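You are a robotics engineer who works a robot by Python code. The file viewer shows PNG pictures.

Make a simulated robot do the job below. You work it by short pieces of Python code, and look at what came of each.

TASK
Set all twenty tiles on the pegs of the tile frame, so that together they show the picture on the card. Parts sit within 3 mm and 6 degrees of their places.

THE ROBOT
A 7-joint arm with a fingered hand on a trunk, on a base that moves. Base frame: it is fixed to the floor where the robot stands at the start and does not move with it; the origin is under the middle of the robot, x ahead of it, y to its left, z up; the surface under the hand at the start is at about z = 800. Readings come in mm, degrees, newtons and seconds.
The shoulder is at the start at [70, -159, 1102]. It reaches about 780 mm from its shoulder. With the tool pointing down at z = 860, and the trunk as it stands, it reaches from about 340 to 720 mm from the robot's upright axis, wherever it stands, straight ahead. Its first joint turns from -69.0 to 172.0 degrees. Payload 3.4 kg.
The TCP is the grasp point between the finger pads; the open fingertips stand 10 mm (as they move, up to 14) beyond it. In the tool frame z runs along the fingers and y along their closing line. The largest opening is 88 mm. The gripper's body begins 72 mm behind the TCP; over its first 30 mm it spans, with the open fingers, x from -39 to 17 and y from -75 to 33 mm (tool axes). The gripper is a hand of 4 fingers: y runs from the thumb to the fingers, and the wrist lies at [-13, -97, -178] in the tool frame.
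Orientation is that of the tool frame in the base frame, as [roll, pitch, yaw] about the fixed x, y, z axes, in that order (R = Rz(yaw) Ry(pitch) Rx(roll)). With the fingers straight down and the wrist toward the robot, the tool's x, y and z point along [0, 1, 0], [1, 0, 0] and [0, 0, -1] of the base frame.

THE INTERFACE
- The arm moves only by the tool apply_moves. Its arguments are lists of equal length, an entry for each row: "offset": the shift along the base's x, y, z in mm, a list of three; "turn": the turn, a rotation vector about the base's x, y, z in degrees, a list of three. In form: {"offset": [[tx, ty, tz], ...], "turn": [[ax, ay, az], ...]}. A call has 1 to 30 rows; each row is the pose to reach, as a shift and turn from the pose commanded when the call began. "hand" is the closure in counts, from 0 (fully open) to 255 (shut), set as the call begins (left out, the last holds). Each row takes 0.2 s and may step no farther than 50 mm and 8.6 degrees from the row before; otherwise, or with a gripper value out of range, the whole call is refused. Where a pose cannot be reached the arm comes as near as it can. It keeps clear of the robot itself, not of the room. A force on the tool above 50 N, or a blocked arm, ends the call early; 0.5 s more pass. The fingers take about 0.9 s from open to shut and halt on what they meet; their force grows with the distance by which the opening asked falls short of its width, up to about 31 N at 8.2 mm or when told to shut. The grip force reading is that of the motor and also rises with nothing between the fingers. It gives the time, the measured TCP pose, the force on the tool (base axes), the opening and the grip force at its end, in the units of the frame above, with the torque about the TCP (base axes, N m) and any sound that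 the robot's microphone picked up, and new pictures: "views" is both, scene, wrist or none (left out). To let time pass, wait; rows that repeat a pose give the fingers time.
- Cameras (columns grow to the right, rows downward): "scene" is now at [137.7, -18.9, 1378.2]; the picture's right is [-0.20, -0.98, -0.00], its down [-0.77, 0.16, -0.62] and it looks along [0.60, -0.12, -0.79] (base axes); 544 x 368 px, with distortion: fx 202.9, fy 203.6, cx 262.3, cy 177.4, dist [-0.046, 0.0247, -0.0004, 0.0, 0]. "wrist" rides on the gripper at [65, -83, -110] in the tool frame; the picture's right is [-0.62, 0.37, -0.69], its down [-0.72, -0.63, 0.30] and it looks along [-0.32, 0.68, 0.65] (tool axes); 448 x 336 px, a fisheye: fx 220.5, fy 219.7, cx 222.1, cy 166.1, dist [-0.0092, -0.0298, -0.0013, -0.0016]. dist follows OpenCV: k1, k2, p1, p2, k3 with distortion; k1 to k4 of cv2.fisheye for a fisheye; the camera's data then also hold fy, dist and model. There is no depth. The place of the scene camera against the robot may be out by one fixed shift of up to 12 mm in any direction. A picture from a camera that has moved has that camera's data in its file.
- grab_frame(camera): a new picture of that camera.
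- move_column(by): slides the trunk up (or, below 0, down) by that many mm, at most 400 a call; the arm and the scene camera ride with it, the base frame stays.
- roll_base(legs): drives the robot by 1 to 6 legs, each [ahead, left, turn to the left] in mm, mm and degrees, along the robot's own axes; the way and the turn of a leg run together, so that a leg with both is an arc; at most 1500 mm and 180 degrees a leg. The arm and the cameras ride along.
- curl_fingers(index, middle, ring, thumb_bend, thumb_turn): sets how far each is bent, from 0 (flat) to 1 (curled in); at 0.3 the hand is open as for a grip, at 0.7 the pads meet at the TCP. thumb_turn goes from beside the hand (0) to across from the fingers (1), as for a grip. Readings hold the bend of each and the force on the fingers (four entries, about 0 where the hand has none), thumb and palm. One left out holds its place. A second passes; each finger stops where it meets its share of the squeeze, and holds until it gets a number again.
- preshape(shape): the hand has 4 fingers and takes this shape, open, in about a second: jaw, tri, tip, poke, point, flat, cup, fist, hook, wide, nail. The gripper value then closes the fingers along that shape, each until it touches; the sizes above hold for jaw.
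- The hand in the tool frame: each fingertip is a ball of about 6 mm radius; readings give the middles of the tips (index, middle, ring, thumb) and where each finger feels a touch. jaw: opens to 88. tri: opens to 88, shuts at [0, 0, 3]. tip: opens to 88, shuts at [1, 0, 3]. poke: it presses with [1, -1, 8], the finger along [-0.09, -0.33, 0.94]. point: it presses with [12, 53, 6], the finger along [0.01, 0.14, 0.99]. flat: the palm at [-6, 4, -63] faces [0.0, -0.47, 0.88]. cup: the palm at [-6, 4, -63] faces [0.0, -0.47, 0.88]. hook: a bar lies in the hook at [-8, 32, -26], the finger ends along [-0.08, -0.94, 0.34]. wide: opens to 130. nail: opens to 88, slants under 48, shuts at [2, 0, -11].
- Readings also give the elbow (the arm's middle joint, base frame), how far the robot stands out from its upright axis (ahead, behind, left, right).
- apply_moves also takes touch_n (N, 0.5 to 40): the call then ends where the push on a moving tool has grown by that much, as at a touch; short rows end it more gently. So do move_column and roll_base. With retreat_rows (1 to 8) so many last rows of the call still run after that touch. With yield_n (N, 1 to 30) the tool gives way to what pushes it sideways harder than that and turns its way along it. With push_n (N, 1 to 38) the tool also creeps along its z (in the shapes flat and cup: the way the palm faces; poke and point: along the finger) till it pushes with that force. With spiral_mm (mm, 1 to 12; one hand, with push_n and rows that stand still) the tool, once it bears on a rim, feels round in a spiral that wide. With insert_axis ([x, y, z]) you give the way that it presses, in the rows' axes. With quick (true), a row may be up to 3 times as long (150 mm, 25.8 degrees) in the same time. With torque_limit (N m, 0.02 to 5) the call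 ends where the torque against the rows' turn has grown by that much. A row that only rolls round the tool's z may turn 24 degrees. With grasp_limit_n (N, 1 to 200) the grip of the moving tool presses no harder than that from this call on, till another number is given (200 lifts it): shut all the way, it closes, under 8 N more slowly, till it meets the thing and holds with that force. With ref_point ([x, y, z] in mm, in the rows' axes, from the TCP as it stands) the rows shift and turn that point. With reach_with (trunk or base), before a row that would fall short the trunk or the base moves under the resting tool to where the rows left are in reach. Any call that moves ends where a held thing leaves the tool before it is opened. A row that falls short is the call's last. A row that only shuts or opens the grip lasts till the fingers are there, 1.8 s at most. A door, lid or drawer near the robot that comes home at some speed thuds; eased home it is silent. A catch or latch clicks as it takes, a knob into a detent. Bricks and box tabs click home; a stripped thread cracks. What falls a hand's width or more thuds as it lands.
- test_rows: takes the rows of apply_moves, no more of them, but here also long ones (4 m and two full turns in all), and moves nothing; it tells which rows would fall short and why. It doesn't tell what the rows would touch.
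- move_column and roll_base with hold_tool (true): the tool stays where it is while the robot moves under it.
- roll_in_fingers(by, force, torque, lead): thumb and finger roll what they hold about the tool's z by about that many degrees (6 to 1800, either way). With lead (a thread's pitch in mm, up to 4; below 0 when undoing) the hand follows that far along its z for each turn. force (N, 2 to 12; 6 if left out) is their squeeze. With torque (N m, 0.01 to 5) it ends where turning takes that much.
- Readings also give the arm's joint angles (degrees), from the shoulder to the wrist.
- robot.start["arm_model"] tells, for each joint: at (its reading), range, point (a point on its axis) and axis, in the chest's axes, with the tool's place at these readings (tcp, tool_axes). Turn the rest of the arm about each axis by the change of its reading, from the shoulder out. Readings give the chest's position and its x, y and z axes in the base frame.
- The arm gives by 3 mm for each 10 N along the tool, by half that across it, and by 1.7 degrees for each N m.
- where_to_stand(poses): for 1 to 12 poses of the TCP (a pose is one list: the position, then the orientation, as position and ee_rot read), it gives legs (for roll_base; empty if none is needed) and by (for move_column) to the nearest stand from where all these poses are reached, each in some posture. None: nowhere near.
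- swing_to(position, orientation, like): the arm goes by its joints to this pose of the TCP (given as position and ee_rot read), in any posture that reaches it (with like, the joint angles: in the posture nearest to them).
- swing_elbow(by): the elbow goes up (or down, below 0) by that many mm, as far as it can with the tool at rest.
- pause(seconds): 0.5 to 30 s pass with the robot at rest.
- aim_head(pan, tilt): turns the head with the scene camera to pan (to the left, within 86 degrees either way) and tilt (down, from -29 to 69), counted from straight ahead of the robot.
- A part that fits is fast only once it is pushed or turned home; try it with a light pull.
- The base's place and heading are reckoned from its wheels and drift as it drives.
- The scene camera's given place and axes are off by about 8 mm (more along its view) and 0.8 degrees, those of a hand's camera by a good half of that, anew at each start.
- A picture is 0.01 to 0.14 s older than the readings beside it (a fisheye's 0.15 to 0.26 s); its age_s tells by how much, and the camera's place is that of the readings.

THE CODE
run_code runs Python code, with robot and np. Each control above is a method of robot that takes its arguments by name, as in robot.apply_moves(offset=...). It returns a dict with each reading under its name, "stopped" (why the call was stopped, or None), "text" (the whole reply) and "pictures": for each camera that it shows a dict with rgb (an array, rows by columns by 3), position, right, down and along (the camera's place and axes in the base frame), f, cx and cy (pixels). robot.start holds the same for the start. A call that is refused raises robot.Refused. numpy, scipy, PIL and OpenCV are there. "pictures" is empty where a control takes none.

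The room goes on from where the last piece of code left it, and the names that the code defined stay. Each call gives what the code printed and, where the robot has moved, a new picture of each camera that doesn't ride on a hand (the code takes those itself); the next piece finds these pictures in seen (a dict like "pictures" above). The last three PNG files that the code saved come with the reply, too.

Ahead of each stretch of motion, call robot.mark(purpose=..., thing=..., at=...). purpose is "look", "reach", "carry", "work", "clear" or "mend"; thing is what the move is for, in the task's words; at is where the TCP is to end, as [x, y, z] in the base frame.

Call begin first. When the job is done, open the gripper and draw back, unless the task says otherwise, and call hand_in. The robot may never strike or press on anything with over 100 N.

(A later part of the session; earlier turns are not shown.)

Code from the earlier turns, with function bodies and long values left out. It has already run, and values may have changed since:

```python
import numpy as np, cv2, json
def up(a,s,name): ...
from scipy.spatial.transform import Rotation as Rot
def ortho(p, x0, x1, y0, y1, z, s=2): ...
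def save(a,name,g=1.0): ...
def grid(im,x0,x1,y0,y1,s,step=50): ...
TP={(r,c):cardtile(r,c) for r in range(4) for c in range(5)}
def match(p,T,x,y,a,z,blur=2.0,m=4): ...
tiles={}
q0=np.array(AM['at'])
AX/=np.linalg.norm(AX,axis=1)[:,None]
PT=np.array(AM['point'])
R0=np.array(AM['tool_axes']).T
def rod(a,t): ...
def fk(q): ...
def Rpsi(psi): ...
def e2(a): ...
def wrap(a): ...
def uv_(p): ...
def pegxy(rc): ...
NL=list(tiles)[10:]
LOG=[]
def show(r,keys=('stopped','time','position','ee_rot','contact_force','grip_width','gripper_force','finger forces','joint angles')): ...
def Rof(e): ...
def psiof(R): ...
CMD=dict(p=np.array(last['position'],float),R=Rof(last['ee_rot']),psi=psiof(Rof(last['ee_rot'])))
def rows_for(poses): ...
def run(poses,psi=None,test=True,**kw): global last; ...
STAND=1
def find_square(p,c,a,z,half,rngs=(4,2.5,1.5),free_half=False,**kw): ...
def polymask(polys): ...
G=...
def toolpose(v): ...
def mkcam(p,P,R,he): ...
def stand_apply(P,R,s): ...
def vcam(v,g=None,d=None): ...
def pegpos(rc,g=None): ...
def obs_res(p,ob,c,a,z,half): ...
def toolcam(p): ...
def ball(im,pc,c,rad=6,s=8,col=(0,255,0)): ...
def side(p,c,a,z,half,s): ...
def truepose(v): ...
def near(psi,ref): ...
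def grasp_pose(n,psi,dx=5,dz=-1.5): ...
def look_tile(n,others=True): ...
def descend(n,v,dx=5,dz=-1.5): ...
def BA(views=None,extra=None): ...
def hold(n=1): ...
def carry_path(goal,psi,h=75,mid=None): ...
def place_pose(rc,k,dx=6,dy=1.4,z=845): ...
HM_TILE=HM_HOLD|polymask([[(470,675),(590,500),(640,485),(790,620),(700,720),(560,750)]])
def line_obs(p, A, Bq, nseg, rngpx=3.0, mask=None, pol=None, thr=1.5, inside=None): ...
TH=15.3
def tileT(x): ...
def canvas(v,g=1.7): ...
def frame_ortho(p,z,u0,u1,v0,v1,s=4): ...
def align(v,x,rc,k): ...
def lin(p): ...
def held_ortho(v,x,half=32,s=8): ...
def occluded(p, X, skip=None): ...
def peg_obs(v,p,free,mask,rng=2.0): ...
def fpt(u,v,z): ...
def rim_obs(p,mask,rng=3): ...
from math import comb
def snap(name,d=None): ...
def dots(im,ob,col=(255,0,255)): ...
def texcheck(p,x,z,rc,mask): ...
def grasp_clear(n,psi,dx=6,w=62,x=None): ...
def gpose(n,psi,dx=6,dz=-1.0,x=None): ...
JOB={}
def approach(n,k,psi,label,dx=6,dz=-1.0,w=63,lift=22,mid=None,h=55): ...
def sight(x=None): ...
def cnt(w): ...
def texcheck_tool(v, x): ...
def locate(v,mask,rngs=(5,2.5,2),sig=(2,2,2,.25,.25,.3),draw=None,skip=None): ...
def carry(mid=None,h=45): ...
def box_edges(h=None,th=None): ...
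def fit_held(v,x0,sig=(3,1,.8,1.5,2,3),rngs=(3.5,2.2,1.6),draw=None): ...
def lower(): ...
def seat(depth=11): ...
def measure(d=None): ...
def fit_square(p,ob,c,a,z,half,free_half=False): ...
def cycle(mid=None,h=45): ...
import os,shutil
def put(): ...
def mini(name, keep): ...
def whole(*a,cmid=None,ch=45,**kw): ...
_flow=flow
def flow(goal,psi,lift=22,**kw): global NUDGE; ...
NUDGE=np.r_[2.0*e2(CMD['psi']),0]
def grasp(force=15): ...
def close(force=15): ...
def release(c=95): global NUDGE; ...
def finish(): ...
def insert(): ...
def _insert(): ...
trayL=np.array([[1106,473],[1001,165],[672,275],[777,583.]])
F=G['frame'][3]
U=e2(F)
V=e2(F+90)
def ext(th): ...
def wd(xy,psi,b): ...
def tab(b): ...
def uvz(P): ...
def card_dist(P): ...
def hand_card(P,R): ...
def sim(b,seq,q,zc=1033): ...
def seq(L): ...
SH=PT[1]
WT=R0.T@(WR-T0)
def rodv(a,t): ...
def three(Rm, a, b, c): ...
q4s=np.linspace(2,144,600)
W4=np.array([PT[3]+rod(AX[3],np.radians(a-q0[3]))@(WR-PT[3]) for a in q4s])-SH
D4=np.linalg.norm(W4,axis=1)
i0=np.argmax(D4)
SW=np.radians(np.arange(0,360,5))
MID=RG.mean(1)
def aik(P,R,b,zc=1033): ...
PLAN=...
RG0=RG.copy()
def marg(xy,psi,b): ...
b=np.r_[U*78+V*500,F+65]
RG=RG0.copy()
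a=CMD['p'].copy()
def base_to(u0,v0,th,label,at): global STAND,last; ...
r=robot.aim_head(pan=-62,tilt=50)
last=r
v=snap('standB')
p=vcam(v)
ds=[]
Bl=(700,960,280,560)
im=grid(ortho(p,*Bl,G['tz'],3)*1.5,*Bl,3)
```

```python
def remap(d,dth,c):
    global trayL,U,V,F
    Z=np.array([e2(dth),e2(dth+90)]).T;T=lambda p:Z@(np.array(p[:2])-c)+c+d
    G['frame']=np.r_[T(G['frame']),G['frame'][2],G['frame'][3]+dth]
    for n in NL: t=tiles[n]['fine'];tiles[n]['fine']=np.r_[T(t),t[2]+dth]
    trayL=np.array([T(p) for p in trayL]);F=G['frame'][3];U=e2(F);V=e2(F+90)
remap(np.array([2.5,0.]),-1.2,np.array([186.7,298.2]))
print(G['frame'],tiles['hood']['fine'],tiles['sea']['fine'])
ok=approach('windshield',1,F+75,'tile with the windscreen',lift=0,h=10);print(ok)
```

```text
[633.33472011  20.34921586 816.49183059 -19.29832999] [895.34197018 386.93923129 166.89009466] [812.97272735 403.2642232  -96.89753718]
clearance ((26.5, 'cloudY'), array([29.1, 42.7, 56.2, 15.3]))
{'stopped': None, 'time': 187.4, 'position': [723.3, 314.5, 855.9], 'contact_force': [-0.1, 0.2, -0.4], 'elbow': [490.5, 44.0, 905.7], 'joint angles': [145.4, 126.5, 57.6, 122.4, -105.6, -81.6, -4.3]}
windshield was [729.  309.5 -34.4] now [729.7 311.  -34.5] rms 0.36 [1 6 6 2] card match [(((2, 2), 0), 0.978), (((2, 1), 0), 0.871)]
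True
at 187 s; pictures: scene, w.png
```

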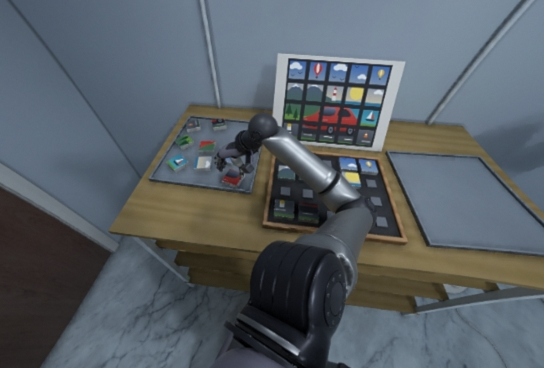

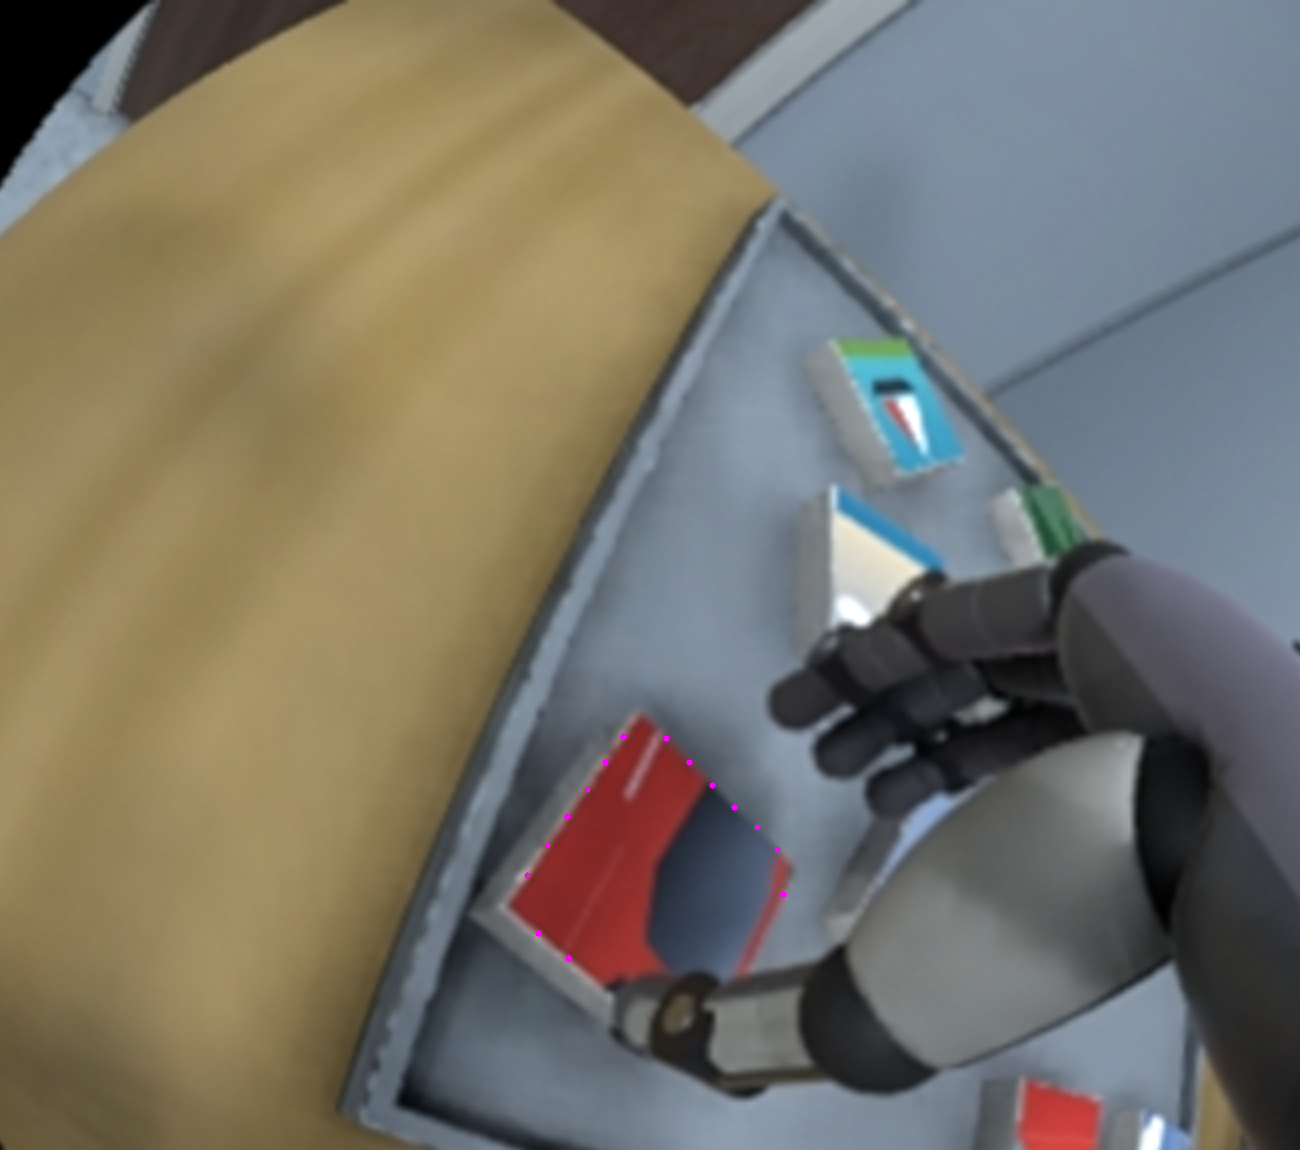

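```python
def fam(P,R,b=None,zc=None,step=3,show_=True):
    b=np.array(last['robot x, y, heading']) if b is None else b;zc=last['chest position'][2] if zc is None else zc
    Z=Rot.from_euler('z',b[2],degrees=True).as_matrix();Pc=Z.T@(P-np.r_[b[:2],zc]);Rc=Z.T@R;w=Pc+Rc@WT-SH;D=np.linalg.norm(w)
    i=i0+np.argmin(np.abs(D4[i0:]-D));Ra=Rot.align_vectors([w],[W4[i]])[0].as_matrix();Rs=rodv(w/D,SW)@Ra
    qs=three(Rs,*AX[:3])+q0[:3];Rw=np.swapaxes(Rs@rod(AX[3],np.radians(q4s[i]-q0[3])),1,2)@Rc@R0.T;qw=three(Rw,*AX[4:])+q0[4:]
    qs=MID[:3]+wrap(qs-MID[:3]);qw=MID[4:]+wrap(qw-MID[4:]);ms=np.minimum(qs-RG[:3,0],RG[:3,1]-qs).min(-1);mw=np.minimum(qw-RG[4:,0],RG[4:,1]-qw).min(-1)
    E=(Rs@(PT[3]-SH)+SH)@Z.T+np.r_[b[:2],zc];print('D',round(D),'q4',round(q4s[i]))
    for j in range(0,72,step):
        if E[j,2]>870 and mw[:,j].max()>-3: print('  elbow',uvz(E[j]).round(0),[(qs[s,j].round(0).astype(int).tolist()) for s in(0,1) if ms[s,j]>-5],[(qw[s,j].round(0).astype(int).tolist()) for s in(0,1) if mw[s,j]>-5])
fam(CMD['p']-[0,0,33],Rpsi(CMD['psi']))
fam(np.r_[pegpos((2,2)),826],Rpsi(F+90))
fam(np.r_[pegpos((2,3)),826],Rpsi(F+90))
```

```text
D 330 q4 121
  elbow [ 420.  412. 1251.] [[157, 25, -50]] [[-95, 34, 44], [85, -34, -136]]
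  elbow [ 435.  353. 1246.] [[-12, 146, 131], [168, 34, -49]] [[-108, 22, 49], [72, -22, -131]]
  elbow [ 448.  297. 1226.] [[1, 137, 130]] [[-140, 11, 75], [40, -11, -105]]
  elbow [ 457.  247. 1191.] [[16, 129, 126]] [[140, 11, 148], [-40, -11, -32]]
  elbow [ 463.  207. 1145.] [[36, 122, 117]] [[108, 22, 173], [-72, -22, -7]]
  elbow [ 464.  180. 1090.] [[61, 118, 102]] [[-85, -34, -1]]
  elbow [ 460.  167. 1030.] [[90, 117, 83]] [[-93, -47, -1]]
  elbow [453. 170. 969.] [[117, 121, 66], [-63, 59, -114]] [[-100, -60, -3]]
  elbow [442. 188. 912.] [[138, 127, 56], [-42, 53, -124]] [[74, 72, 174], [-106, -72, -6]]
  elbow [333. 607. 945.] [[71, -8, -96]] [[-38, 115, 76], [142, -115, -104]]
  elbow [ 336.  620. 1005.] [[84, -8, -87]] [[-50, 106, 66], [130, -106, -114]]
  elbow [ 344.  617. 1066.] [[98, -6, -78]] [[-59, 96, 59], [121, -96, -121]]
  elbow [ 355.  599. 1123.] [[110, -3, -70]] [[-67, 84, 53], [113, -84, -127]]
  elbow [ 369.  567. 1173.] [[123, 3, -63]] [[-74, 72, 48], [106, -72, -132]]
  elbow [ 386.  523. 1213.] [[134, 9, -57]] [[-80, 60, 45], [100, -60, -135]]
  elbow [ 403.  470. 1239.] [[145, 17, -53]] [[-87, 47, 43], [93, -47, -137]]
D 390 q4 106
  elbow [ 377.  184. 1219.] [[30, 146, 72]] [[-166, 56, 47], [14, -56, -133]]
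  elbow [ 347.  144. 1195.] [[43, 150, 73]] [[-3, -55, -119]]
  elbow [ 321.  112. 1159.] [] [[160, 57, 75], [-20, -57, -105]]
  elbow [ 301.   89. 1113.] [] [[145, 63, 87], [-35, -63, -93]]
  elbow [ 287.   76. 1062.] [] [[131, 71, 96], [-49, -71, -84]]
  elbow [ 282.   75. 1007.] [] [[120, 80, 103], [-60, -80, -77]]
  elbow [284.  86. 953.] [] [[110, 91, 108], [-70, -91, -72]]
  elbow [295. 108. 904.] [[-58, 21, -85]] [[101, 102, 112], [-79, -102, -68]]
  elbow [ 521.  409. 1086.] [[-71, 129, 89], [109, 51, -91]] [[-95, 110, 4], [85, -110, -176]]
  elbow [ 510.  387. 1136.] [[-51, 130, 83], [129, 50, -97]] [[-104, 98, 6], [76, -98, -174]]
  elbow [ 492.  355. 1177.] [[-33, 132, 78], [147, 48, -102]] [[-114, 87, 10], [66, -87, -170]]
  elbow [ 468.  317. 1208.] [[-16, 135, 74], [164, 45, -106]] [[-124, 77, 16], [56, -77, -164]]
  elbow [ 440.  273. 1226.] [[0, 138, 72]] [[-136, 68, 24], [44, -68, -156]]
  elbow [ 409.  228. 1230.] [[15, 142, 71]] [[-149, 61, 34], [31, -61, -146]]
D 433 q4 94
  elbow [ 342.  129. 1177.] [[48, 150, 66]] [[-5, -65, -124]]
  elbow [ 315.  103. 1145.] [] [[159, 67, 67], [-21, -67, -113]]
  elbow [ 294.   85. 1104.] [] [[145, 72, 78], [-35, -72, -102]]
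  elbow [ 281.   75. 1057.] [] [[133, 79, 86], [-47, -79, -94]]
  elbow [ 276.   75. 1008.] [] [[122, 88, 92], [-58, -88, -88]]
  elbow [280.  84. 960.] [] [[111, 97, 97], [-69, -97, -83]]
  elbow [292. 102. 915.] [[-61, 21, -81]] [[101, 108, 100], [-79, -108, -80]]
  elbow [ 527.  344. 1080.] [[-65, 116, 83], [115, 64, -97]] [[-98, 111, 3], [82, -111, -177]]
  elbow [ 515.  326. 1124.] [[-41, 119, 72], [139, 61, -108]] [[-108, 101, 6], [72, -101, -174]]
  elbow [ 495.  300. 1161.] [[-21, 123, 64], [159, 57, -116]] [[-118, 91, 10], [62, -91, -170]]
  elbow [ 469.  269. 1188.] [[-4, 128, 60]] [[-129, 82, 16], [51, -82, -164]]
  elbow [ 439.  233. 1204.] [[11, 134, 59]] [[-141, 74, 24], [39, -74, -156]]
  elbow [ 406.  197. 1208.] [[24, 139, 60]] [[-155, 69, 33], [25, -69, -147]]
  elbow [ 373.  161. 1198.] [[37, 145, 63]] [[10, -65, -136]]
at 187 s; pictures: none, as the robot has not moved
```

```python
robot.mark(purpose='reach',thing='tile with the windscreen',at=gpose('windshield',CMD['psi'],x=JOB['x'])[0].tolist())
r=robot.swing_elbow(by=300);last=r;show(r,('stopped','time','position','ee_rot','elbow','joint angles'));print(CMD['p'],uvz(np.array(r['elbow'])))
def try_rows(poses):
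    off,tr=rows_for(poses);return robot.test_rows(offset=off,turn=tr)['text']
def preview(rc,k,psi=None):
    a=CMD['p'].copy();psi=F+90*k if psi is None else psi;g=np.r_[pegpos(rc)+6*e2(psi+90),826];rows=[(a-[0,0,33],CMD['R'])]
    for f in np.linspace(0,1,12): rows.append((a+(g+[0,0,20]-a)*f+[0,0,30*np.sin(np.pi*f)],Rpsi(CMD['psi']+(psi-CMD['psi'])*f)))
    rows.append((g,Rpsi(psi)));print(try_rows(rows))
preview((2,2),1)
```

```text
{'stopped': None, 'time': 190.5, 'position': [723.7, 314.8, 855.9], 'ee_rot': [-180.0, 0.0, 145.6], 'elbow': [489.9, 62.3, 1191.8], 'joint angles': [25.7, 130.5, 126.3, 122.3, -52.5, -19.6, -18.9]}
[724.60665253 313.74027128 853.50740846] [ 441.78347264  220.70492359 1191.8       ]
would fall short: row 9, 10, 11, 12, 13, 14 (row 9: joint 2 at its end (1 is at the shoulder); short by 25.0 mm and 1.0 degrees; another posture of the arm reaches the last pose; with reach_with the robot looks for a place from which the rows are in reach)
fingertips at the last pose, as now bent (base frame): [[601.0, 67.0, 824.0], [615.0, 62.0, 824.0], [627.0, 58.0, 827.0], [583.0, 0.0, 824.0]]
at 190 s; pictures: scene
```

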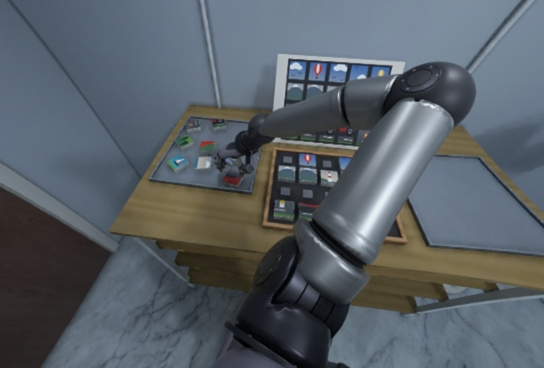

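```python
def chain(L):
    # coarse rows through picks and pegs, for the reach test only
    rows=[];a=CMD['p'].copy();p0=CMD['psi'];marks=[]
    for n,k,pk,pl in L:
        t=tiles[n]['fine'];ps=near(t[2]+90*k,F+pk)
        for g,psi,z in((t[:2]+6*e2(ps+90),ps,821),(pegpos(tiles[n]['rc'])+6*e2(F+pl+90),F+pl,826)):
            g=np.r_[g,z];m=3 if abs(psi-p0)<130 else 4
            for f in np.linspace(0,1,m+1)[1:-1]: rows.append((np.r_[(a+(g-a)*f)[:2],885],Rpsi(p0+(psi-p0)*f)))
            rows.append((g,Rpsi(psi)));marks.append(len(rows));a=g;p0=psi
    print(marks,try_rows(rows).split('\n')[0])
chain([('hood',-1,96,-90)])
chain([('hood',-1,96,-90),('trees',-1,48,-90)])
chain([('cloudY',0,-19,0)])
chain([('cloudY',0,-19,0),('cloudX',2,-6,180)])
chain([('cloudY',0,-19,0),('cloudX',2,-6,-180)])
chain([('windshield',1,75,90)])
chain([('windshield',0,-15,0)])
chain([('windshield',-1,-105,-90)])
```

```text
[3, 7] every row is in reach
[3, 7, 11, 15] every row is in reach
[3, 6] every row is in reach
[3, 6, 9, 13] every row is in reach
[3, 6, 9, 13] would fall short: row 12, 13 (row 12: joint 1, 6 at its end (1 is at the shoulder); short by 81.0 mm and 314.0 degrees; another posture of the arm reaches the last pose; with reach_with the robot looks for a place from which the rows are in reach)
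[3, 6] would fall short: row 5, 6 (row 5: joint 2 at its end (1 is at the shoulder); short by 28.0 mm and 1.0 degrees; another posture of the arm reaches the last pose; with reach_with the robot looks for a place from which the rows are in reach)
[3, 6] would fall short: row 5, 6 (row 5: joint 4 at its end (1 is at the shoulder); short by 65.0 mm and 3.0 degrees; another posture of the arm reaches the last pose; with reach_with the robot looks for a place from which the rows are in reach)
[4, 7] would fall short: row 3, 4, 5 (row 3: joint 6 at its end (1 is at the shoulder); short by 2.0 mm and 33.0 degrees; another posture of the arm reaches the last pose; with reach_with the robot looks for a place from which the rows are in reach)
at 190 s; pictures: scene
```

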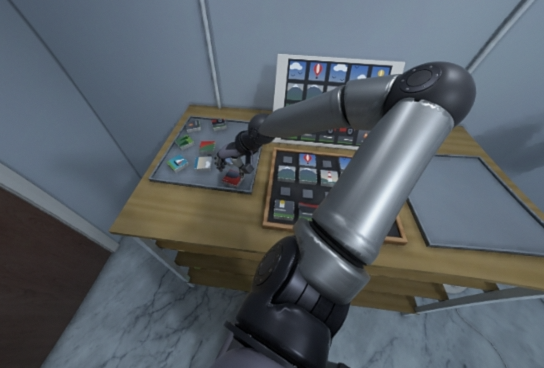

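```python
def simctl(q,poses,P0,R0_,b,zc,lim=0.0,rest=None,kr=0,sub=3,Wt=None):
    Z=Rot.from_euler('z',b[2],degrees=True).as_matrix();C=np.r_[b[:2],zc];q=np.array(q,float);half=(RG[:,1]-RG[:,0])/2;out=[];Pp,Rp=P0,R0_;Wt=np.ones(7) if Wt is None else Wt
    for P,R in poses:
        rv=Rot.from_matrix(R@Rp.T).as_rotvec()
        for f in np.linspace(0,1,sub+1)[1:]:
            Pf=Z.T@(Pp+(P-Pp)*f-C);Rf=Z.T@Rot.from_rotvec(rv*f).as_matrix()@Rp
            for it in range(4):
                p,Rq,ax,pt=fk(q);e=np.r_[Pf-p,200*cv2.Rodrigues(Rf@Rq.T)[0].ravel()];J=np.vstack([np.cross(ax,p-pt).T,200*ax.T])
                Ji=(Wt[:,None]*J.T)@np.linalg.inv((J*Wt)@J.T+30*np.eye(6));g=-lim*((q-MID)/half)**5
                if rest is not None: g=g+kr*np.radians(rest-q)
                q=np.clip(q+np.degrees(Ji@e+(np.eye(7)-Ji@J)@g*(it==0)),RG[:,0],RG[:,1])
        Pp,Rp=P,R;out.append(np.r_[q,Z@fk(q)[3][3]+C])
    return np.array(out)
cases=[]
for i in range(1,len(LOG)):
    (pa,sa,ra),(pb,sb,rb)=LOG[i-1],LOG[i]
    if np.linalg.norm(pa-pb)>200 and abs(ra['robot x, y, heading'][2]-rb['robot x, y, heading'][2])<1 and abs(ra['chest position'][2]-rb['chest position'][2])<20 and i>3: cases.append((pa,sa,ra['joint angles'],pb,sb,rb))
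cases.append((np.array([632.1,634.5,913.4]),33.9,[136.1,35.5,42.8,107.2,-98.3,-57.7,85.4],LOG[-1][0],LOG[-1][1],LOG[-1][2]))
keep=dict(CMD);CS=[]
for pa,sa,qa,pb,sb,rb in cases:
    CMD.update(p=pa.copy(),psi=sa,R=Rpsi(sa));CS.append((qa,_flow(pb,sb,lift=22 if pa[2]<860 else 0,h=38 if pa[2]<860 else 10),pa,Rpsi(sa),np.array(rb['robot x, y, heading']),rb['chest position'][2],rb))
CMD.update(keep)
print('true ',[int(c[6]['elbow'][2]) for c in CS])
for name,kw in(('plain',{}),('lim.02',dict(lim=.02)),('lim.1',dict(lim=.1)),('mid.01',dict(rest=MID,kr=.01)),('q0.01',dict(rest=q0,kr=.01))):
    o=[simctl(*c[:6],sub=2,**kw)[-1] for c in CS];print(name,[int(x[9]) for x in o],np.round(np.mean([abs(x[9]-c[6]['elbow'][2]) for x,c in zip(o,CS)])))
```

```text
true  [1161, 1113, 1117, 1073, 1065, 1066, 1101, 923, 1080, 1153, 1068, 1135, 1221, 1241, 1189, 1199, 1242, 1016, 1165, 905]
plain [1157, 1108, 1122, 1067, 1060, 1062, 1104, 902, 1081, 1151, 1063, 1135, 1218, 1233, 1171, 1197, 1250, 1215, 1171, 868] 17.0
lim.02 [1152, 1108, 1124, 1067, 1057, 1061, 1104, 918, 1075, 1150, 1063, 1134, 1218, 1234, 1172, 1197, 1249, 1214, 1157, 886] 16.0
lim.1 [1137, 1107, 1129, 1067, 1049, 1059, 1102, 957, 1061, 1145, 1062, 1134, 1218, 1235, 1178, 1198, 1249, 1198, 1127, 929] 21.0
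mid.01 [1139, 1109, 1134, 1067, 1059, 1063, 1110, 938, 1072, 1170, 1070, 1139, 1220, 1235, 1171, 1198, 1251, 1214, 1157, 897] 18.0
q0.01 [1171, 1119, 1153, 1067, 1089, 1073, 1125, 1197, 1092, 1175, 1077, 1136, 1220, 1235, 1171, 1198, 1252, 1214, 1199, 883] 36.0
at 190 s; pictures: none, as the robot has not moved
```

```python
_run=run
def run(poses,psi=None,test=True,**kw):
    if test and len(poses)>=8 and 'touch_n' not in kw:
        o=simctl(last['joint angles'],poses,CMD['p'],CMD['R'],np.array(last['robot x, y, heading']),last['chest position'][2],lim=.02,sub=2)
        cd=min(hand_card(P,R) for P,R in poses);ec=min(card_dist(e)-65 for e in o[:,7:]);j=o[:,9].argmin()
        print('preview: lowest elbow',uvz(o[j,7:]).round(0),'end',o[-1,:7].round(0),uvz(o[-1,7:]).round(0),'card hand/elbow',round(cd),round(ec))
        if o[j,9]<kw.pop('emin',935) or cd<12 or ec<20: raise RuntimeError('preview refuses')
    kw.pop('emin',None)
    return _run(poses,psi,test,**kw)
def uvz(P):
    d=np.array(P[:2])-G['frame'][:2];return np.array([d@U+595.8,d@V+226,P[2]])
_close=close
def close(force=15):
    vg=JOB['vg'];h=fit_held(vg,[-JOB['dx'],-1+np.sign(JOB.get('pull',0))*2,JOB['dz'],0,0,0],sig=(3,3,2,.4,.4,2));print('open fit',h[0][:3].round(1),h[3].round(2))
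    return _close(force)
ok=approach('hood',-1,F+96,'tile with the bonnet',lift=0,h=12);shutil.move('w.png','h.png')
if ok: ok=grasp()
print(ok)
```

```text
clearance ((13.1, 'trees'), array([ 93.8,  92.2,  90.6, 145.6]))
preview: lowest elbow [532. 359. 991.] end [ 55.  70. 142.  58. -83. -74. -48.] [532. 359. 991.] card hand/elbow 149 253
{'stopped': None, 'time': 192.6, 'position': [887.6, 389.4, 853.6], 'contact_force': [0.1, 0.4, -0.6], 'elbow': [619.3, 162.1, 997.9], 'joint angles': [60.8, 72.4, 133.5, 58.8, -79.3, -72.4, -46.8]}
hood was [895.3 386.9 166.9] now [895.4 386.5 169. ] rms 0.37 [6 2 1 6] card match [(((2, 1), 0), 0.929), (((2, 2), 0), 0.871)]
before closing: card match [(((2, 1), 0), 0.895), (((2, 2), 0), 0.868)] 0.9
open fit [-5.3  0.3  0.6] 0.25
grip 47.3 [8.1, 4.6, 2.0, 0.1, 14.7, 0.0] [[5.3, 26.6, 3.1], [-8.8, 25.6, 3.1], [-23.0, 25.6, -0.5], [1.4, -26.8, 2.8]] [0.4, -0.4, 0.0]
held [-4.54 -0.61 -0.19  0.51  0.4   1.57] {'top+x': (7, -0.04), 'top-y': (3, 0.09), 'top+y': (7, -0.02), 'bot+x': (6, 0.22), 'bot-y': (3, 0.0), 'vert+y': (1, 0.33)} 0.18
True
at 196 s; pictures: scene, h.png, g.png
```

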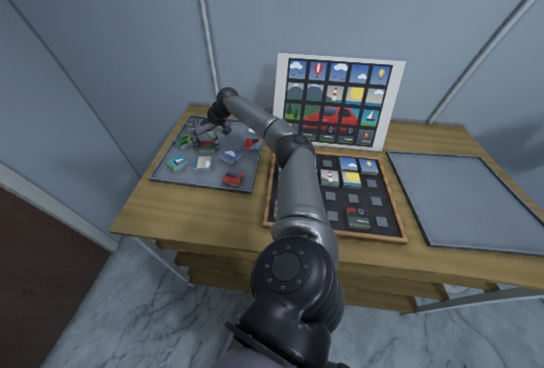

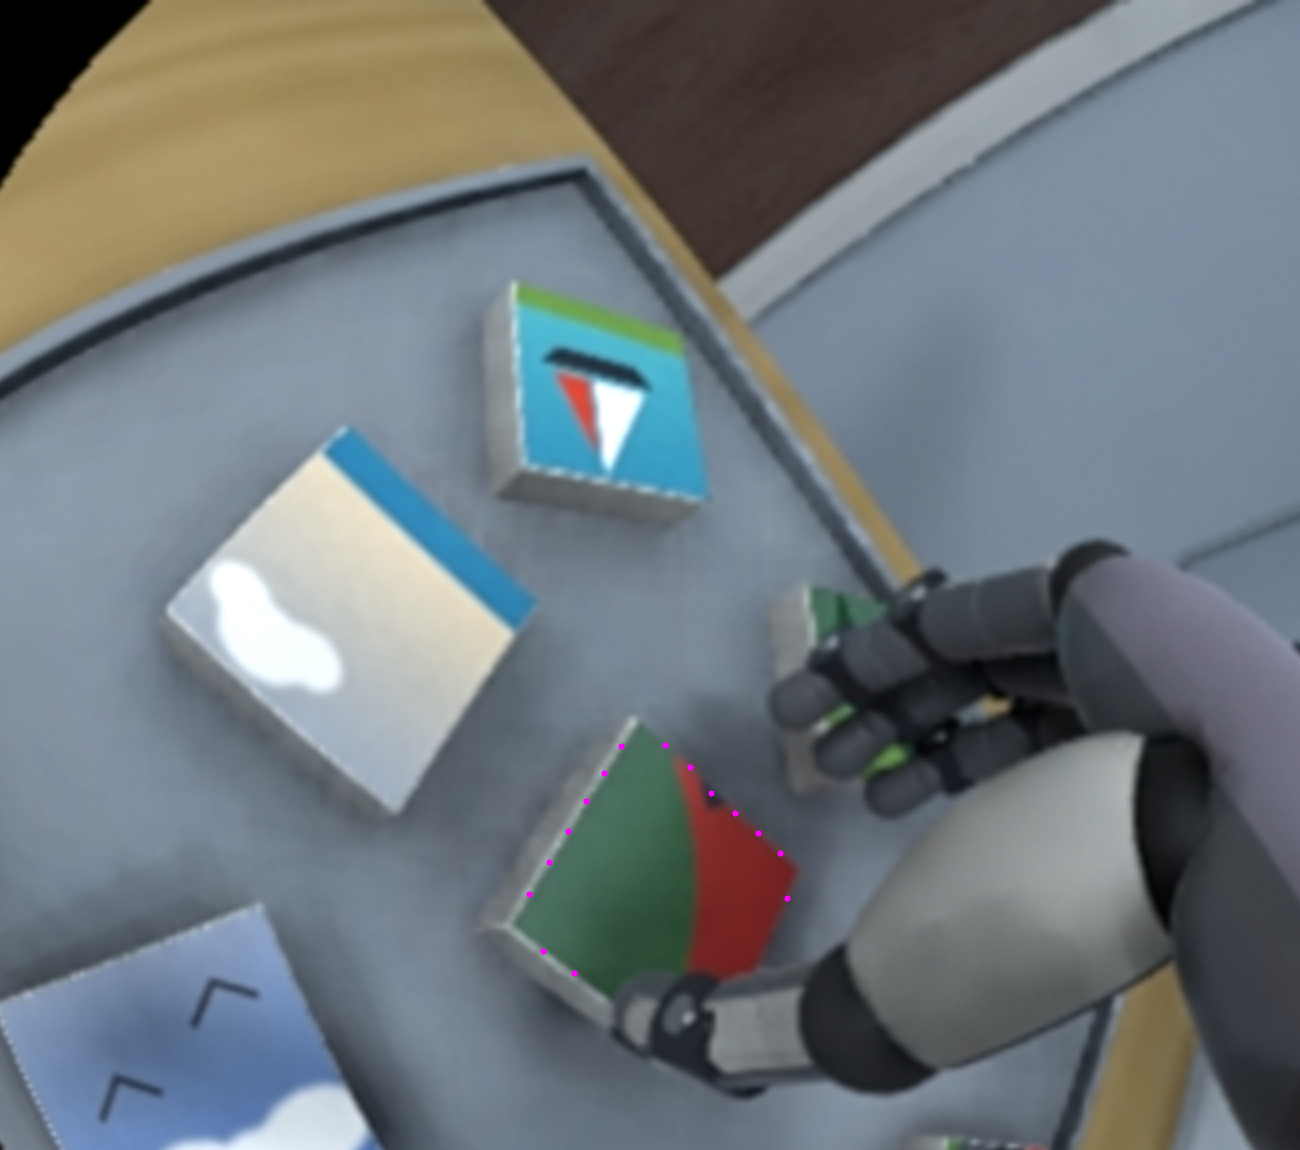

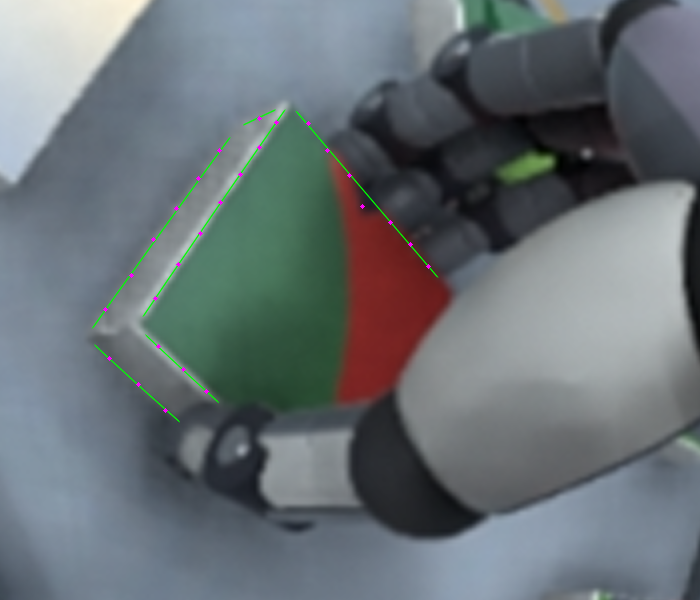

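```python
def carry(mid=None,h=45,meas=True):
    k=JOB['k'];x=JOB['held'];psi=JOB.get('ppsi',G['frame'][3]+90*k)+x[5]
    g=np.r_[pegpos(JOB['rc'])-x[0]*e2(psi+90)-x[1]*e2(psi),G['frame'][2]+TH+x[2]+14]
    robot.mark(purpose='carry',thing=JOB['label'],at=(g-[0,0,19]).tolist())
    r=run(flow(g,psi,mid=mid,h=h,drop=14),psi);show(r,('stopped','time','position','contact_force','grip_width','finger forces','elbow','joint angles'))
    if r['stopped']: return False
    return measure() if meas else True
def refind():
    # after a base move: find the frame from several starts, then shift the map
    v=snap('refind');best=[]
    import io,contextlib
    for dx in(-6,0,6):
        for dy in(-6,0,6):
            v['d']=np.array([dx,dy,0,0,0,0.])
            with contextlib.redirect_stdout(io.StringIO()): d,sd=locate(v,HM_TILE,rngs=(6,3,2),sig=(8,8,1.5,.25,.25,1.5),skip=JOB['rc'])
            best.append((sum(o[2] for ob in v['obs'].values() for o in ob),d.copy()))
    best.sort(key=lambda b:-b[0]);print([(round(s),d[[0,1,2,5]].round(1).tolist()) for s,d in best]);d=best[0][1]
    remap(-d[:2],-d[5],v['tp'][0][:2]+d[:2]);print('frame',G['frame'].round(2))
ok=carry(meas=False)
if ok: refind();print(measure())
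```

```text
preview: lowest elbow [ 534.  360. 1000.] end [  62.  130.  102.  129.  -96. -106.  158.] [ 424.  141. 1113.] card hand/elbow 119 255
Traceback (most recent call last):
  File "code64", line 20, in <module>
    ok=carry(meas=False)
  File "code64", line 6, in carry
    r=run(flow(g,psi,mid=mid,h=h,drop=14),psi);show(r,('stopped','time','position','contact_force','grip_width','finger forces','elbow','joint angles'))
  File "code63", line 10, in run
    return _run(poses,psi,test,**kw)
  File "code11", line 35, in run
    if 'every row is in reach' not in t['text']: raise RuntimeError(t['text'])
                                                 ^^^^^^^^^^^^^^^^^^^^^^^^^^^^^
RuntimeError: would fall short: row 25 (row 25: joint 2, 4 at its end (1 is at the shoulder); short by 13.0 mm and 309.0 degrees; another posture of the arm reaches the last pose; with reach_with the robot looks for a place from which the rows are in reach)
fingertips at the last pose, as now bent (base frame): [[622.0, 63.0, 843.0], [609.0, 68.0, 844.0], [596.0, 72.0, 847.0], [637.0, 123.0, 844.0]]
at 196 s; pictures: scene
```

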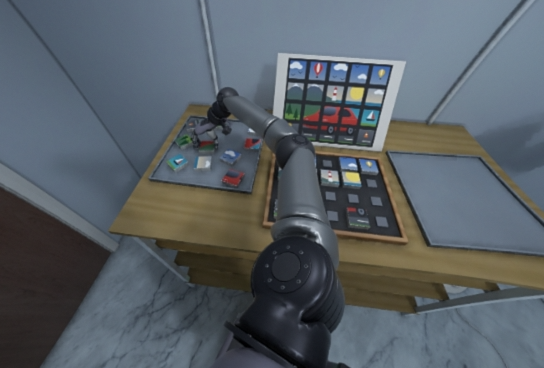

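```python
def curve(goal,psi,lift=22,h=45,mid=None,tw=(0,1),drop=14,vmax=40,wmax=8.3):
    a=CMD['p'];goal=np.array(goal,float);out=[]
    if lift: out=[(a+[0,0,lift*f],CMD['R']) for f in(.35,1)]
    a=a+[0,0,lift];b=goal+[0,0,drop];zt=max(a[2],b[2])+h
    C=np.array([a,np.r_[a[:2],zt]]+([np.r_[mid,zt]] if mid is not None else [])+[np.r_[b[:2],zt],b]);m=len(C)-1
    t=np.linspace(0,1,400);P=sum(comb(m,i)*(t**i*(1-t)**(m-i))[:,None]*C[i] for i in range(m+1))
    tt=np.clip((t-tw[0])/(tw[1]-tw[0]),0,1);w=tt*tt*(3-2*tt)*.6+.4*tt;dps=psi-CMD['psi']
    cost=np.r_[0,np.cumsum(np.maximum(np.linalg.norm(np.diff(P,axis=0),axis=1)/vmax,np.abs(np.diff(w)*dps)/wmax)+1e-9)]
    L=cost[-1];n=int(np.ceil(L+.8));wt=np.ones(n);wt[0]=.65;wt[-1]=.55;s=np.cumsum(wt)/wt.sum()*L
    for si in s: out.append((np.array([np.interp(si,cost,P[:,j]) for j in range(3)]),Rpsi(CMD['psi']+dps*np.interp(si,cost,w))))
    if drop: out+=[(goal+[0,0,drop*.3],Rpsi(psi)),(goal,Rpsi(psi))]
    return out
def options(goal,psi,lift=22,drop=14,below=20,sides=(0,-90,90),hs=(40,),tws=((0,1),(0,.7),(.3,1)),verbose=True):
    a=CMD['p'];d=np.array(goal[:2])-a[:2];n=np.array([-d[1],d[0]])/np.linalg.norm(d);out=[]
    for sd in sides:
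        for h in hs:
            for tw in tws:
                ps=curve(goal,psi,lift,h,None if sd==0 else a[:2]+d/2+n*sd*2,tw,drop)
                if len(ps)>29: continue
                full=ps+[(np.array(goal)-[0,0,below],Rpsi(psi))]
                o=simctl(last['joint angles'],full,CMD['p'],CMD['R'],np.array(last['robot x, y, heading']),last['chest position'][2],lim=.02,sub=1)
                mg=np.minimum(o[:,:7]-RG[:,0],RG[:,1]-o[:,:7]);mg[:,3]+=8;cd=min(hand_card(P,R) for P,R in full);ec=min(card_dist(e)-65 for e in o[:,7:])
                t=try_rows(full).split('\n')[0];okk='every row' in t and o[:,9].min()>935 and cd>12 and ec>20
                if verbose: print(sd,h,tw,len(ps),'margin',mg.min().round(0),'elbow',o[:,9].min().round(0),'card',round(cd),o[-1,:7].round(0),t[:75])
                if okk: out.append((min(mg.min(),20)+min(o[:,9].min()-935,60)/6-len(ps)*.7-abs(sd)/45,ps))
    out.sort(key=lambda o:-o[0]);return [o[1] for o in out]
x=JOB['held'];psi=F-90+x[5];g=np.r_[pegpos(JOB['rc'])-x[0]*e2(psi+90)-x[1]*e2(psi),G['frame'][2]+TH+x[2]+14]
O=options(g,psi,hs=(40,100));print(len(O))
```

```text
0 40 (0, 1) 28 margin 8.0 elbow 1000.0 card 117 [  59.  129.   99.  128.  -97. -101.  159.] would fall short: row 25 (row 25: joint 2, 4 at its end (1 is at the should
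0 100 (0, 1) 28 margin 4.0 elbow 1000.0 card 136 [  63.  129.   98.  128.  -98. -103.  159.] would fall short: row 25 (row 25: joint 2, 4 at its end (1 is at the should
-90 40 (0, 1) 28 margin 6.0 elbow 1000.0 card 137 [  62.  129.   98.  128.  -98. -103.  159.] would fall short: row 25 (row 25: joint 2, 4 at its end (1 is at the should
-90 100 (0, 1) 28 margin 0.0 elbow 1000.0 card 137 [  64.  129.   97.  128.  -99. -104.  159.] would fall short: row 25 (row 25: joint 2, 4 at its end (1 is at the should
90 40 (0, 1) 28 margin 9.0 elbow 1000.0 card 59 [  58.  129.  100.  128.  -97. -100.  160.] every row is in reach
90 100 (0, 1) 28 margin 3.0 elbow 1000.0 card 81 [  65.  129.   97.  128.  -99. -104.  159.] every row is in reach
2
at 196 s; pictures: scene
```

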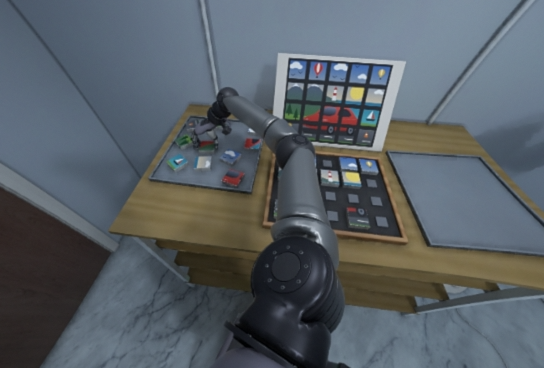

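```python
r=run(O[0],psi);show(r,('stopped','time','position','ee_rot','contact_force','grip_width','finger forces','elbow','joint angles'))
if not r['stopped']: refind();print(measure())
```

```text
preview: lowest elbow [ 534.  360. 1000.] end [  61.  130.  102.  129.  -96. -105.  158.] [ 424.  142. 1117.] card hand/elbow 59 255
{'stopped': None, 'time': 202.2, 'position': [626.5, 92.4, 846.5], 'ee_rot': [-179.9, 0.3, -17.6], 'contact_force': [0.1, 0.2, 0.2], 'grip_width': 46.8, 'finger forces': [8.6, 4.6, 1.7, 0.1, 15.1, 0.0], 'elbow': [439.8, 2.5, 1133.2], 'joint angles': [54.6, 131.8, 106.4, 129.1, -92.6, -101.6, 157.7]}
[(1949, [-0.1, -1.1, -0.1, -0.1]), (1949, [-0.1, -1.1, -0.1, -0.1]), (1949, [-0.1, -1.1, -0.1, -0.1]), (1948, [-0.1, -1.1, -0.1, -0.1]), (1948, [-0.1, -1.1, -0.0, -0.1]), (1946, [-0.1, -1.1, -0.1, -0.1]), (1938, [-0.1, -1.1, -0.1, -0.1]), (1075, [-8.2, 1.7, -0.5, -0.1]), (1035, [3.0, 7.0, 0.8, -0.1])]
frame [633.58  21.43 816.49 -19.17]
locate d [ 0.   -0.   -0.05 -0.04 -0.09  0.  ] sd [0.18 0.1  0.19] peg/rim/tile [(46, 0.38), (23, 0.23), (124, 0.29)]
held [-3.95 -0.93  0.25 -0.1  -1.27  2.08] {'top+x': (7, 0.07), 'top-y': (3, -0.06), 'top+y': (7, -0.16), 'bot+x': (6, -0.09), 'bot-y': (3, 0.15), 'vert+y': (1, 1.21)} 0.22
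tile bottom off peg (tool x,y): [-0.9   2.39] above peg 14.74 dpsi 0.23 tilt [ 0.  -1.5]
True
at 202 s; pictures: scene, w.png
```

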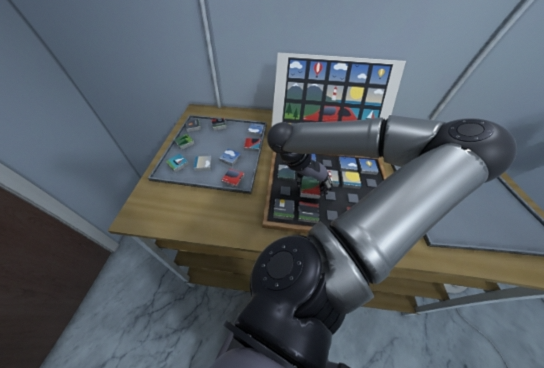

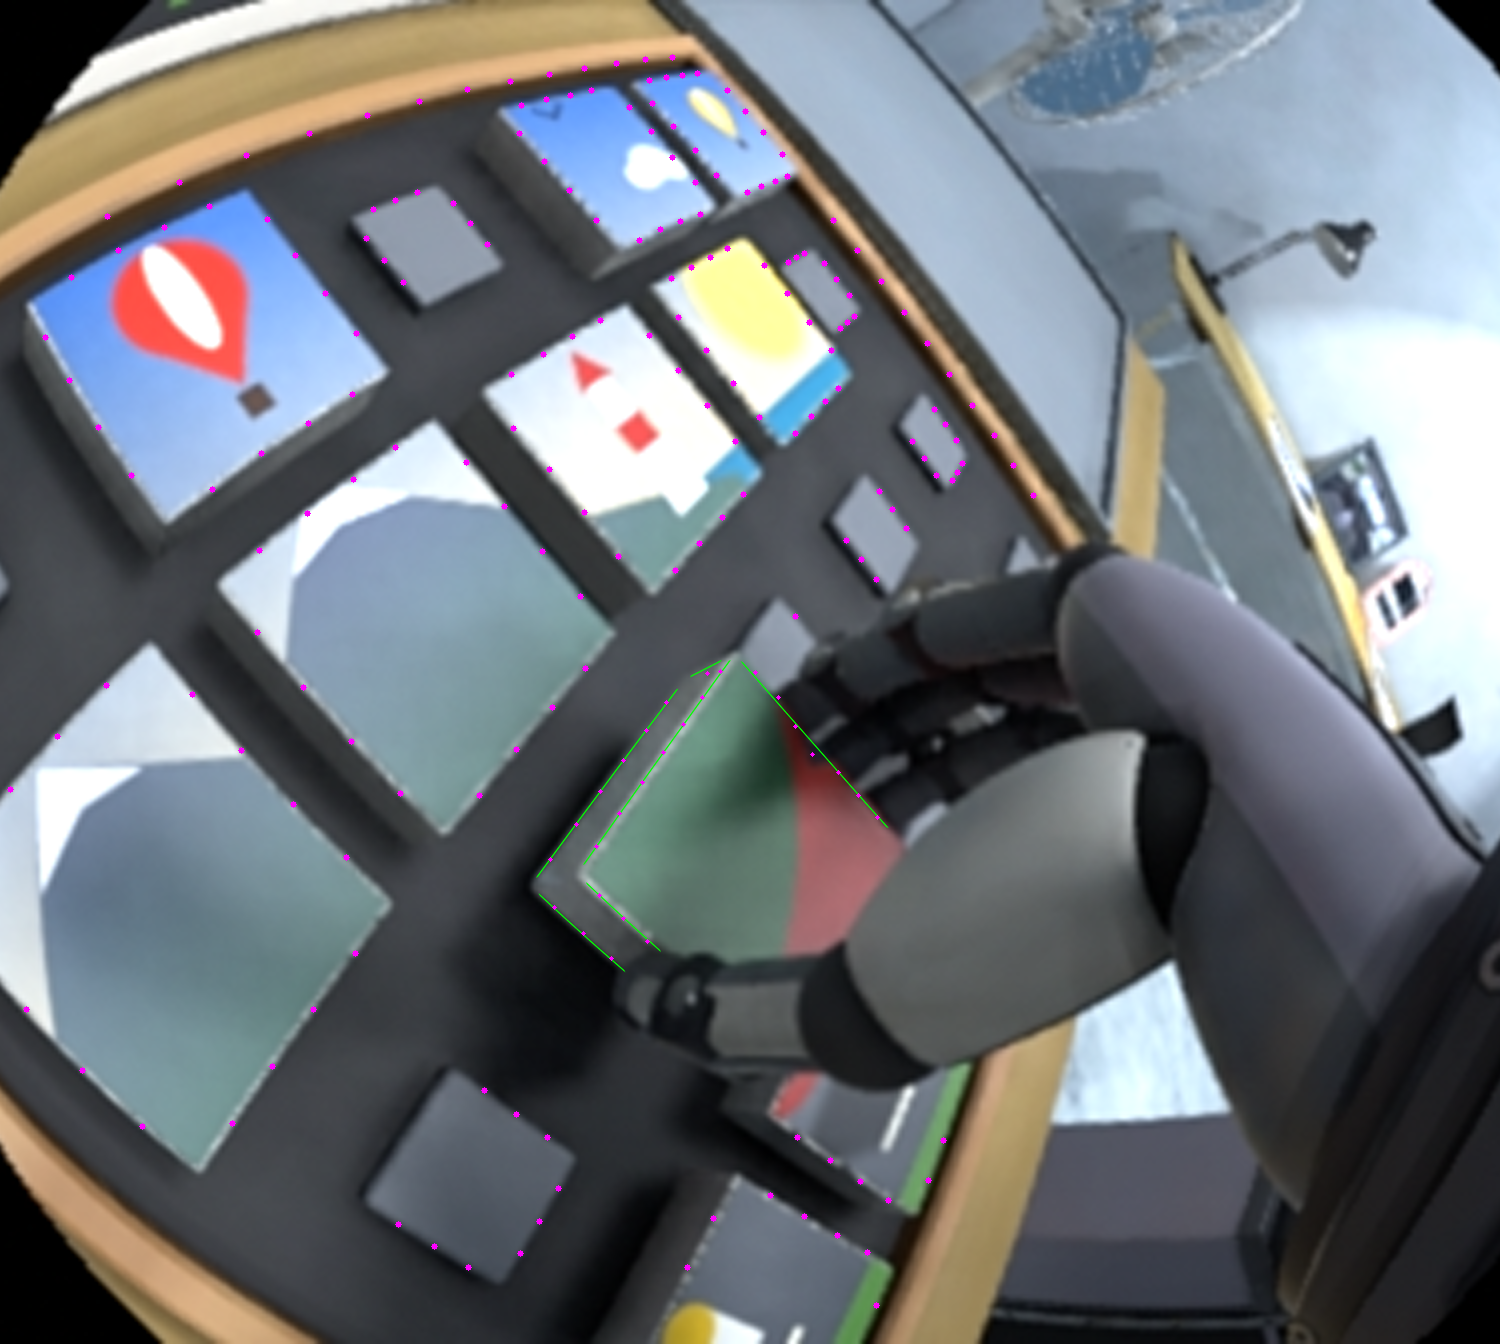

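```python
def bestrun(goal,psi,lift=22,drop=14,below=20):
    global NUDGE
    a=CMD['p'].copy();nd=NUDGE.copy();NUDGE=np.zeros(3)
    O=options(goal,psi,lift,drop,below,verbose=False)
    if not O: O=options(goal,psi,lift,drop,below,sides=(-130,-45,0,45,130),hs=(25,90),verbose=True)
    if not O: raise RuntimeError('no path')
    ps=O[0]
    if np.any(nd): ps=[(a+nd+[0,0,z],CMD['R']) for z in(.5,4,12,22)]+ps[2:]
    return run(ps,psi)
def approach(n,k,psi,label,dx=6,dz=-1.0,w=63,lift=22,**kw):
    tg,psi=gpose(n,psi,dx,dz);assert abs(wrap(psi-tiles[n]['fine'][2]-90*k))<1
    JOB.clear();JOB.update(n=n,k=k,label=label,dx=dx,dz=dz,w=w,rc=tiles[n]['rc'])
    print('clearance',grasp_clear(n,psi,dx,w))
    robot.mark(purpose='reach',thing=label,at=tg.tolist())
    r=bestrun(tg+[0,0,33],psi,lift=lift,drop=14,below=33);show(r,('stopped','time','position','contact_force','elbow','joint angles'))
    return sight()
def carry(mid=None,h=45,meas=True):
    k=JOB['k'];x=JOB['held'];psi=JOB.get('ppsi',G['frame'][3]+90*k)+x[5]
    g=np.r_[pegpos(JOB['rc'])-x[0]*e2(psi+90)-x[1]*e2(psi),G['frame'][2]+TH+x[2]+14]
    robot.mark(purpose='carry',thing=JOB['label'],at=(g-[0,0,19]).tolist())
    r=bestrun(g,psi,lift=JOB.get('lift',22));show(r,('stopped','time','position','contact_force','grip_width','finger forces','elbow','joint angles'))
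    if r['stopped']: return False
    return measure() if meas else True
def rimview():
    p=vcam(JOB['vh']);x=JOB['x'];Bt=(x[0]-65,x[0]+65,x[1]-65,x[1]+65);s=6;im=grid(ortho(p,*Bt,814.2,s)*1.7,*Bt,s,10)
    to=lambda q:np.int32([(Bt[3]-q[1])*s,(Bt[1]-q[0])*s])
    cv2.polylines(im,[np.array([to(q) for q in trayL])],True,(255,0,255),1);cv2.polylines(im,[np.array([to(x[:2]+e2(x[2]+45+90*i)*37.9) for i in range(4)])],True,(0,255,0),1)
    psi=gpose(JOB['n'],CMD['psi'],x=x)[1];r_=JOB['w']/2+6
    for q in [x[:2]+e2(psi)*r_+e2(psi+90)*(t+JOB['dx']) for t in(5,-9,-23)]+[x[:2]-e2(psi)*r_+e2(psi+90)*JOB['dx']]: cv2.circle(im,tuple(to(q)),6*s,(0,255,255),1)
    save(im,'a.png');print(grasp_clear(JOB['n'],psi,JOB['dx'],JOB['w'],x))
ok=put();os.remove('w.png')
if ok: ok=approach('trees',-1,F+48,'tile with the trees',dx=4,w=61);print(ok);rimview()
```

```text
seat stopped in row 10 [-0.7, 1.0, 2.0] [629.1, 95.2, 826.8] aim [629.5  95.8 830.9] None
locate d [-0.23 -1.13 -0.73 -0.07  0.07  0.08] sd [0.17 0.09 0.17] peg/rim/tile [(43, 0.38), (15, 0.31), (124, 0.29)]
held [-4.59 -0.81  0.19 -0.38  0.03  0.9 ] {'top+x': (7, -0.03), 'top-y': (3, -0.15), 'top+y': (7, -0.14), 'bot+x': (6, 0.02), 'bot-y': (3, 0.2), 'vert+y': (1, 3.15)} 0.16
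tile bottom off peg (tool x,y): [0.08 0.82] above peg -6.4 dpsi -0.07 tilt [-0.4 -0.3]
release: neighbour fingers/thumb False False y -1.5 shift 0 56.1 [0.0, 0.0, 0.1, 0.1, 0.0, 0.0] [0.9, 0.4, -0.3] [[5.3, 34.3, 3.0], [-9.7, 33.6, 2.7], [-22.9, 33.1, 0.1], [0.6, -34.2, 3.2]] None
clearance ((23.6, 'cone'), array([ 0.6,  9.9, 19.3, 58.4]))
preview: lowest elbow [521. 433. 991.] end [  71.   56.  126.   54. -120.  -64.   16.] [521. 433. 991.] card hand/elbow 128 254
{'stopped': None, 'time': 211.6, 'position': [940.8, 479.9, 849.6], 'contact_force': [0.9, -0.6, 0.3], 'elbow': [634.0, 241.9, 1000.4], 'joint angles': [73.3, 56.8, 120.4, 54.0, -117.7, -62.0, 17.1]}
trees was [940.5 474.2 118.7] now [940.7 472.2 118.6] rms 0.41 [6 2 1 6] card match [(((2, 0), 0), 0.968), (((2, 0), 2), 0.826)]
True
((22.8, 'cone'), array([ 2.5, 11.8, 21.2, 60.2]))
at 212 s; pictures: scene, w.png, a.png
```

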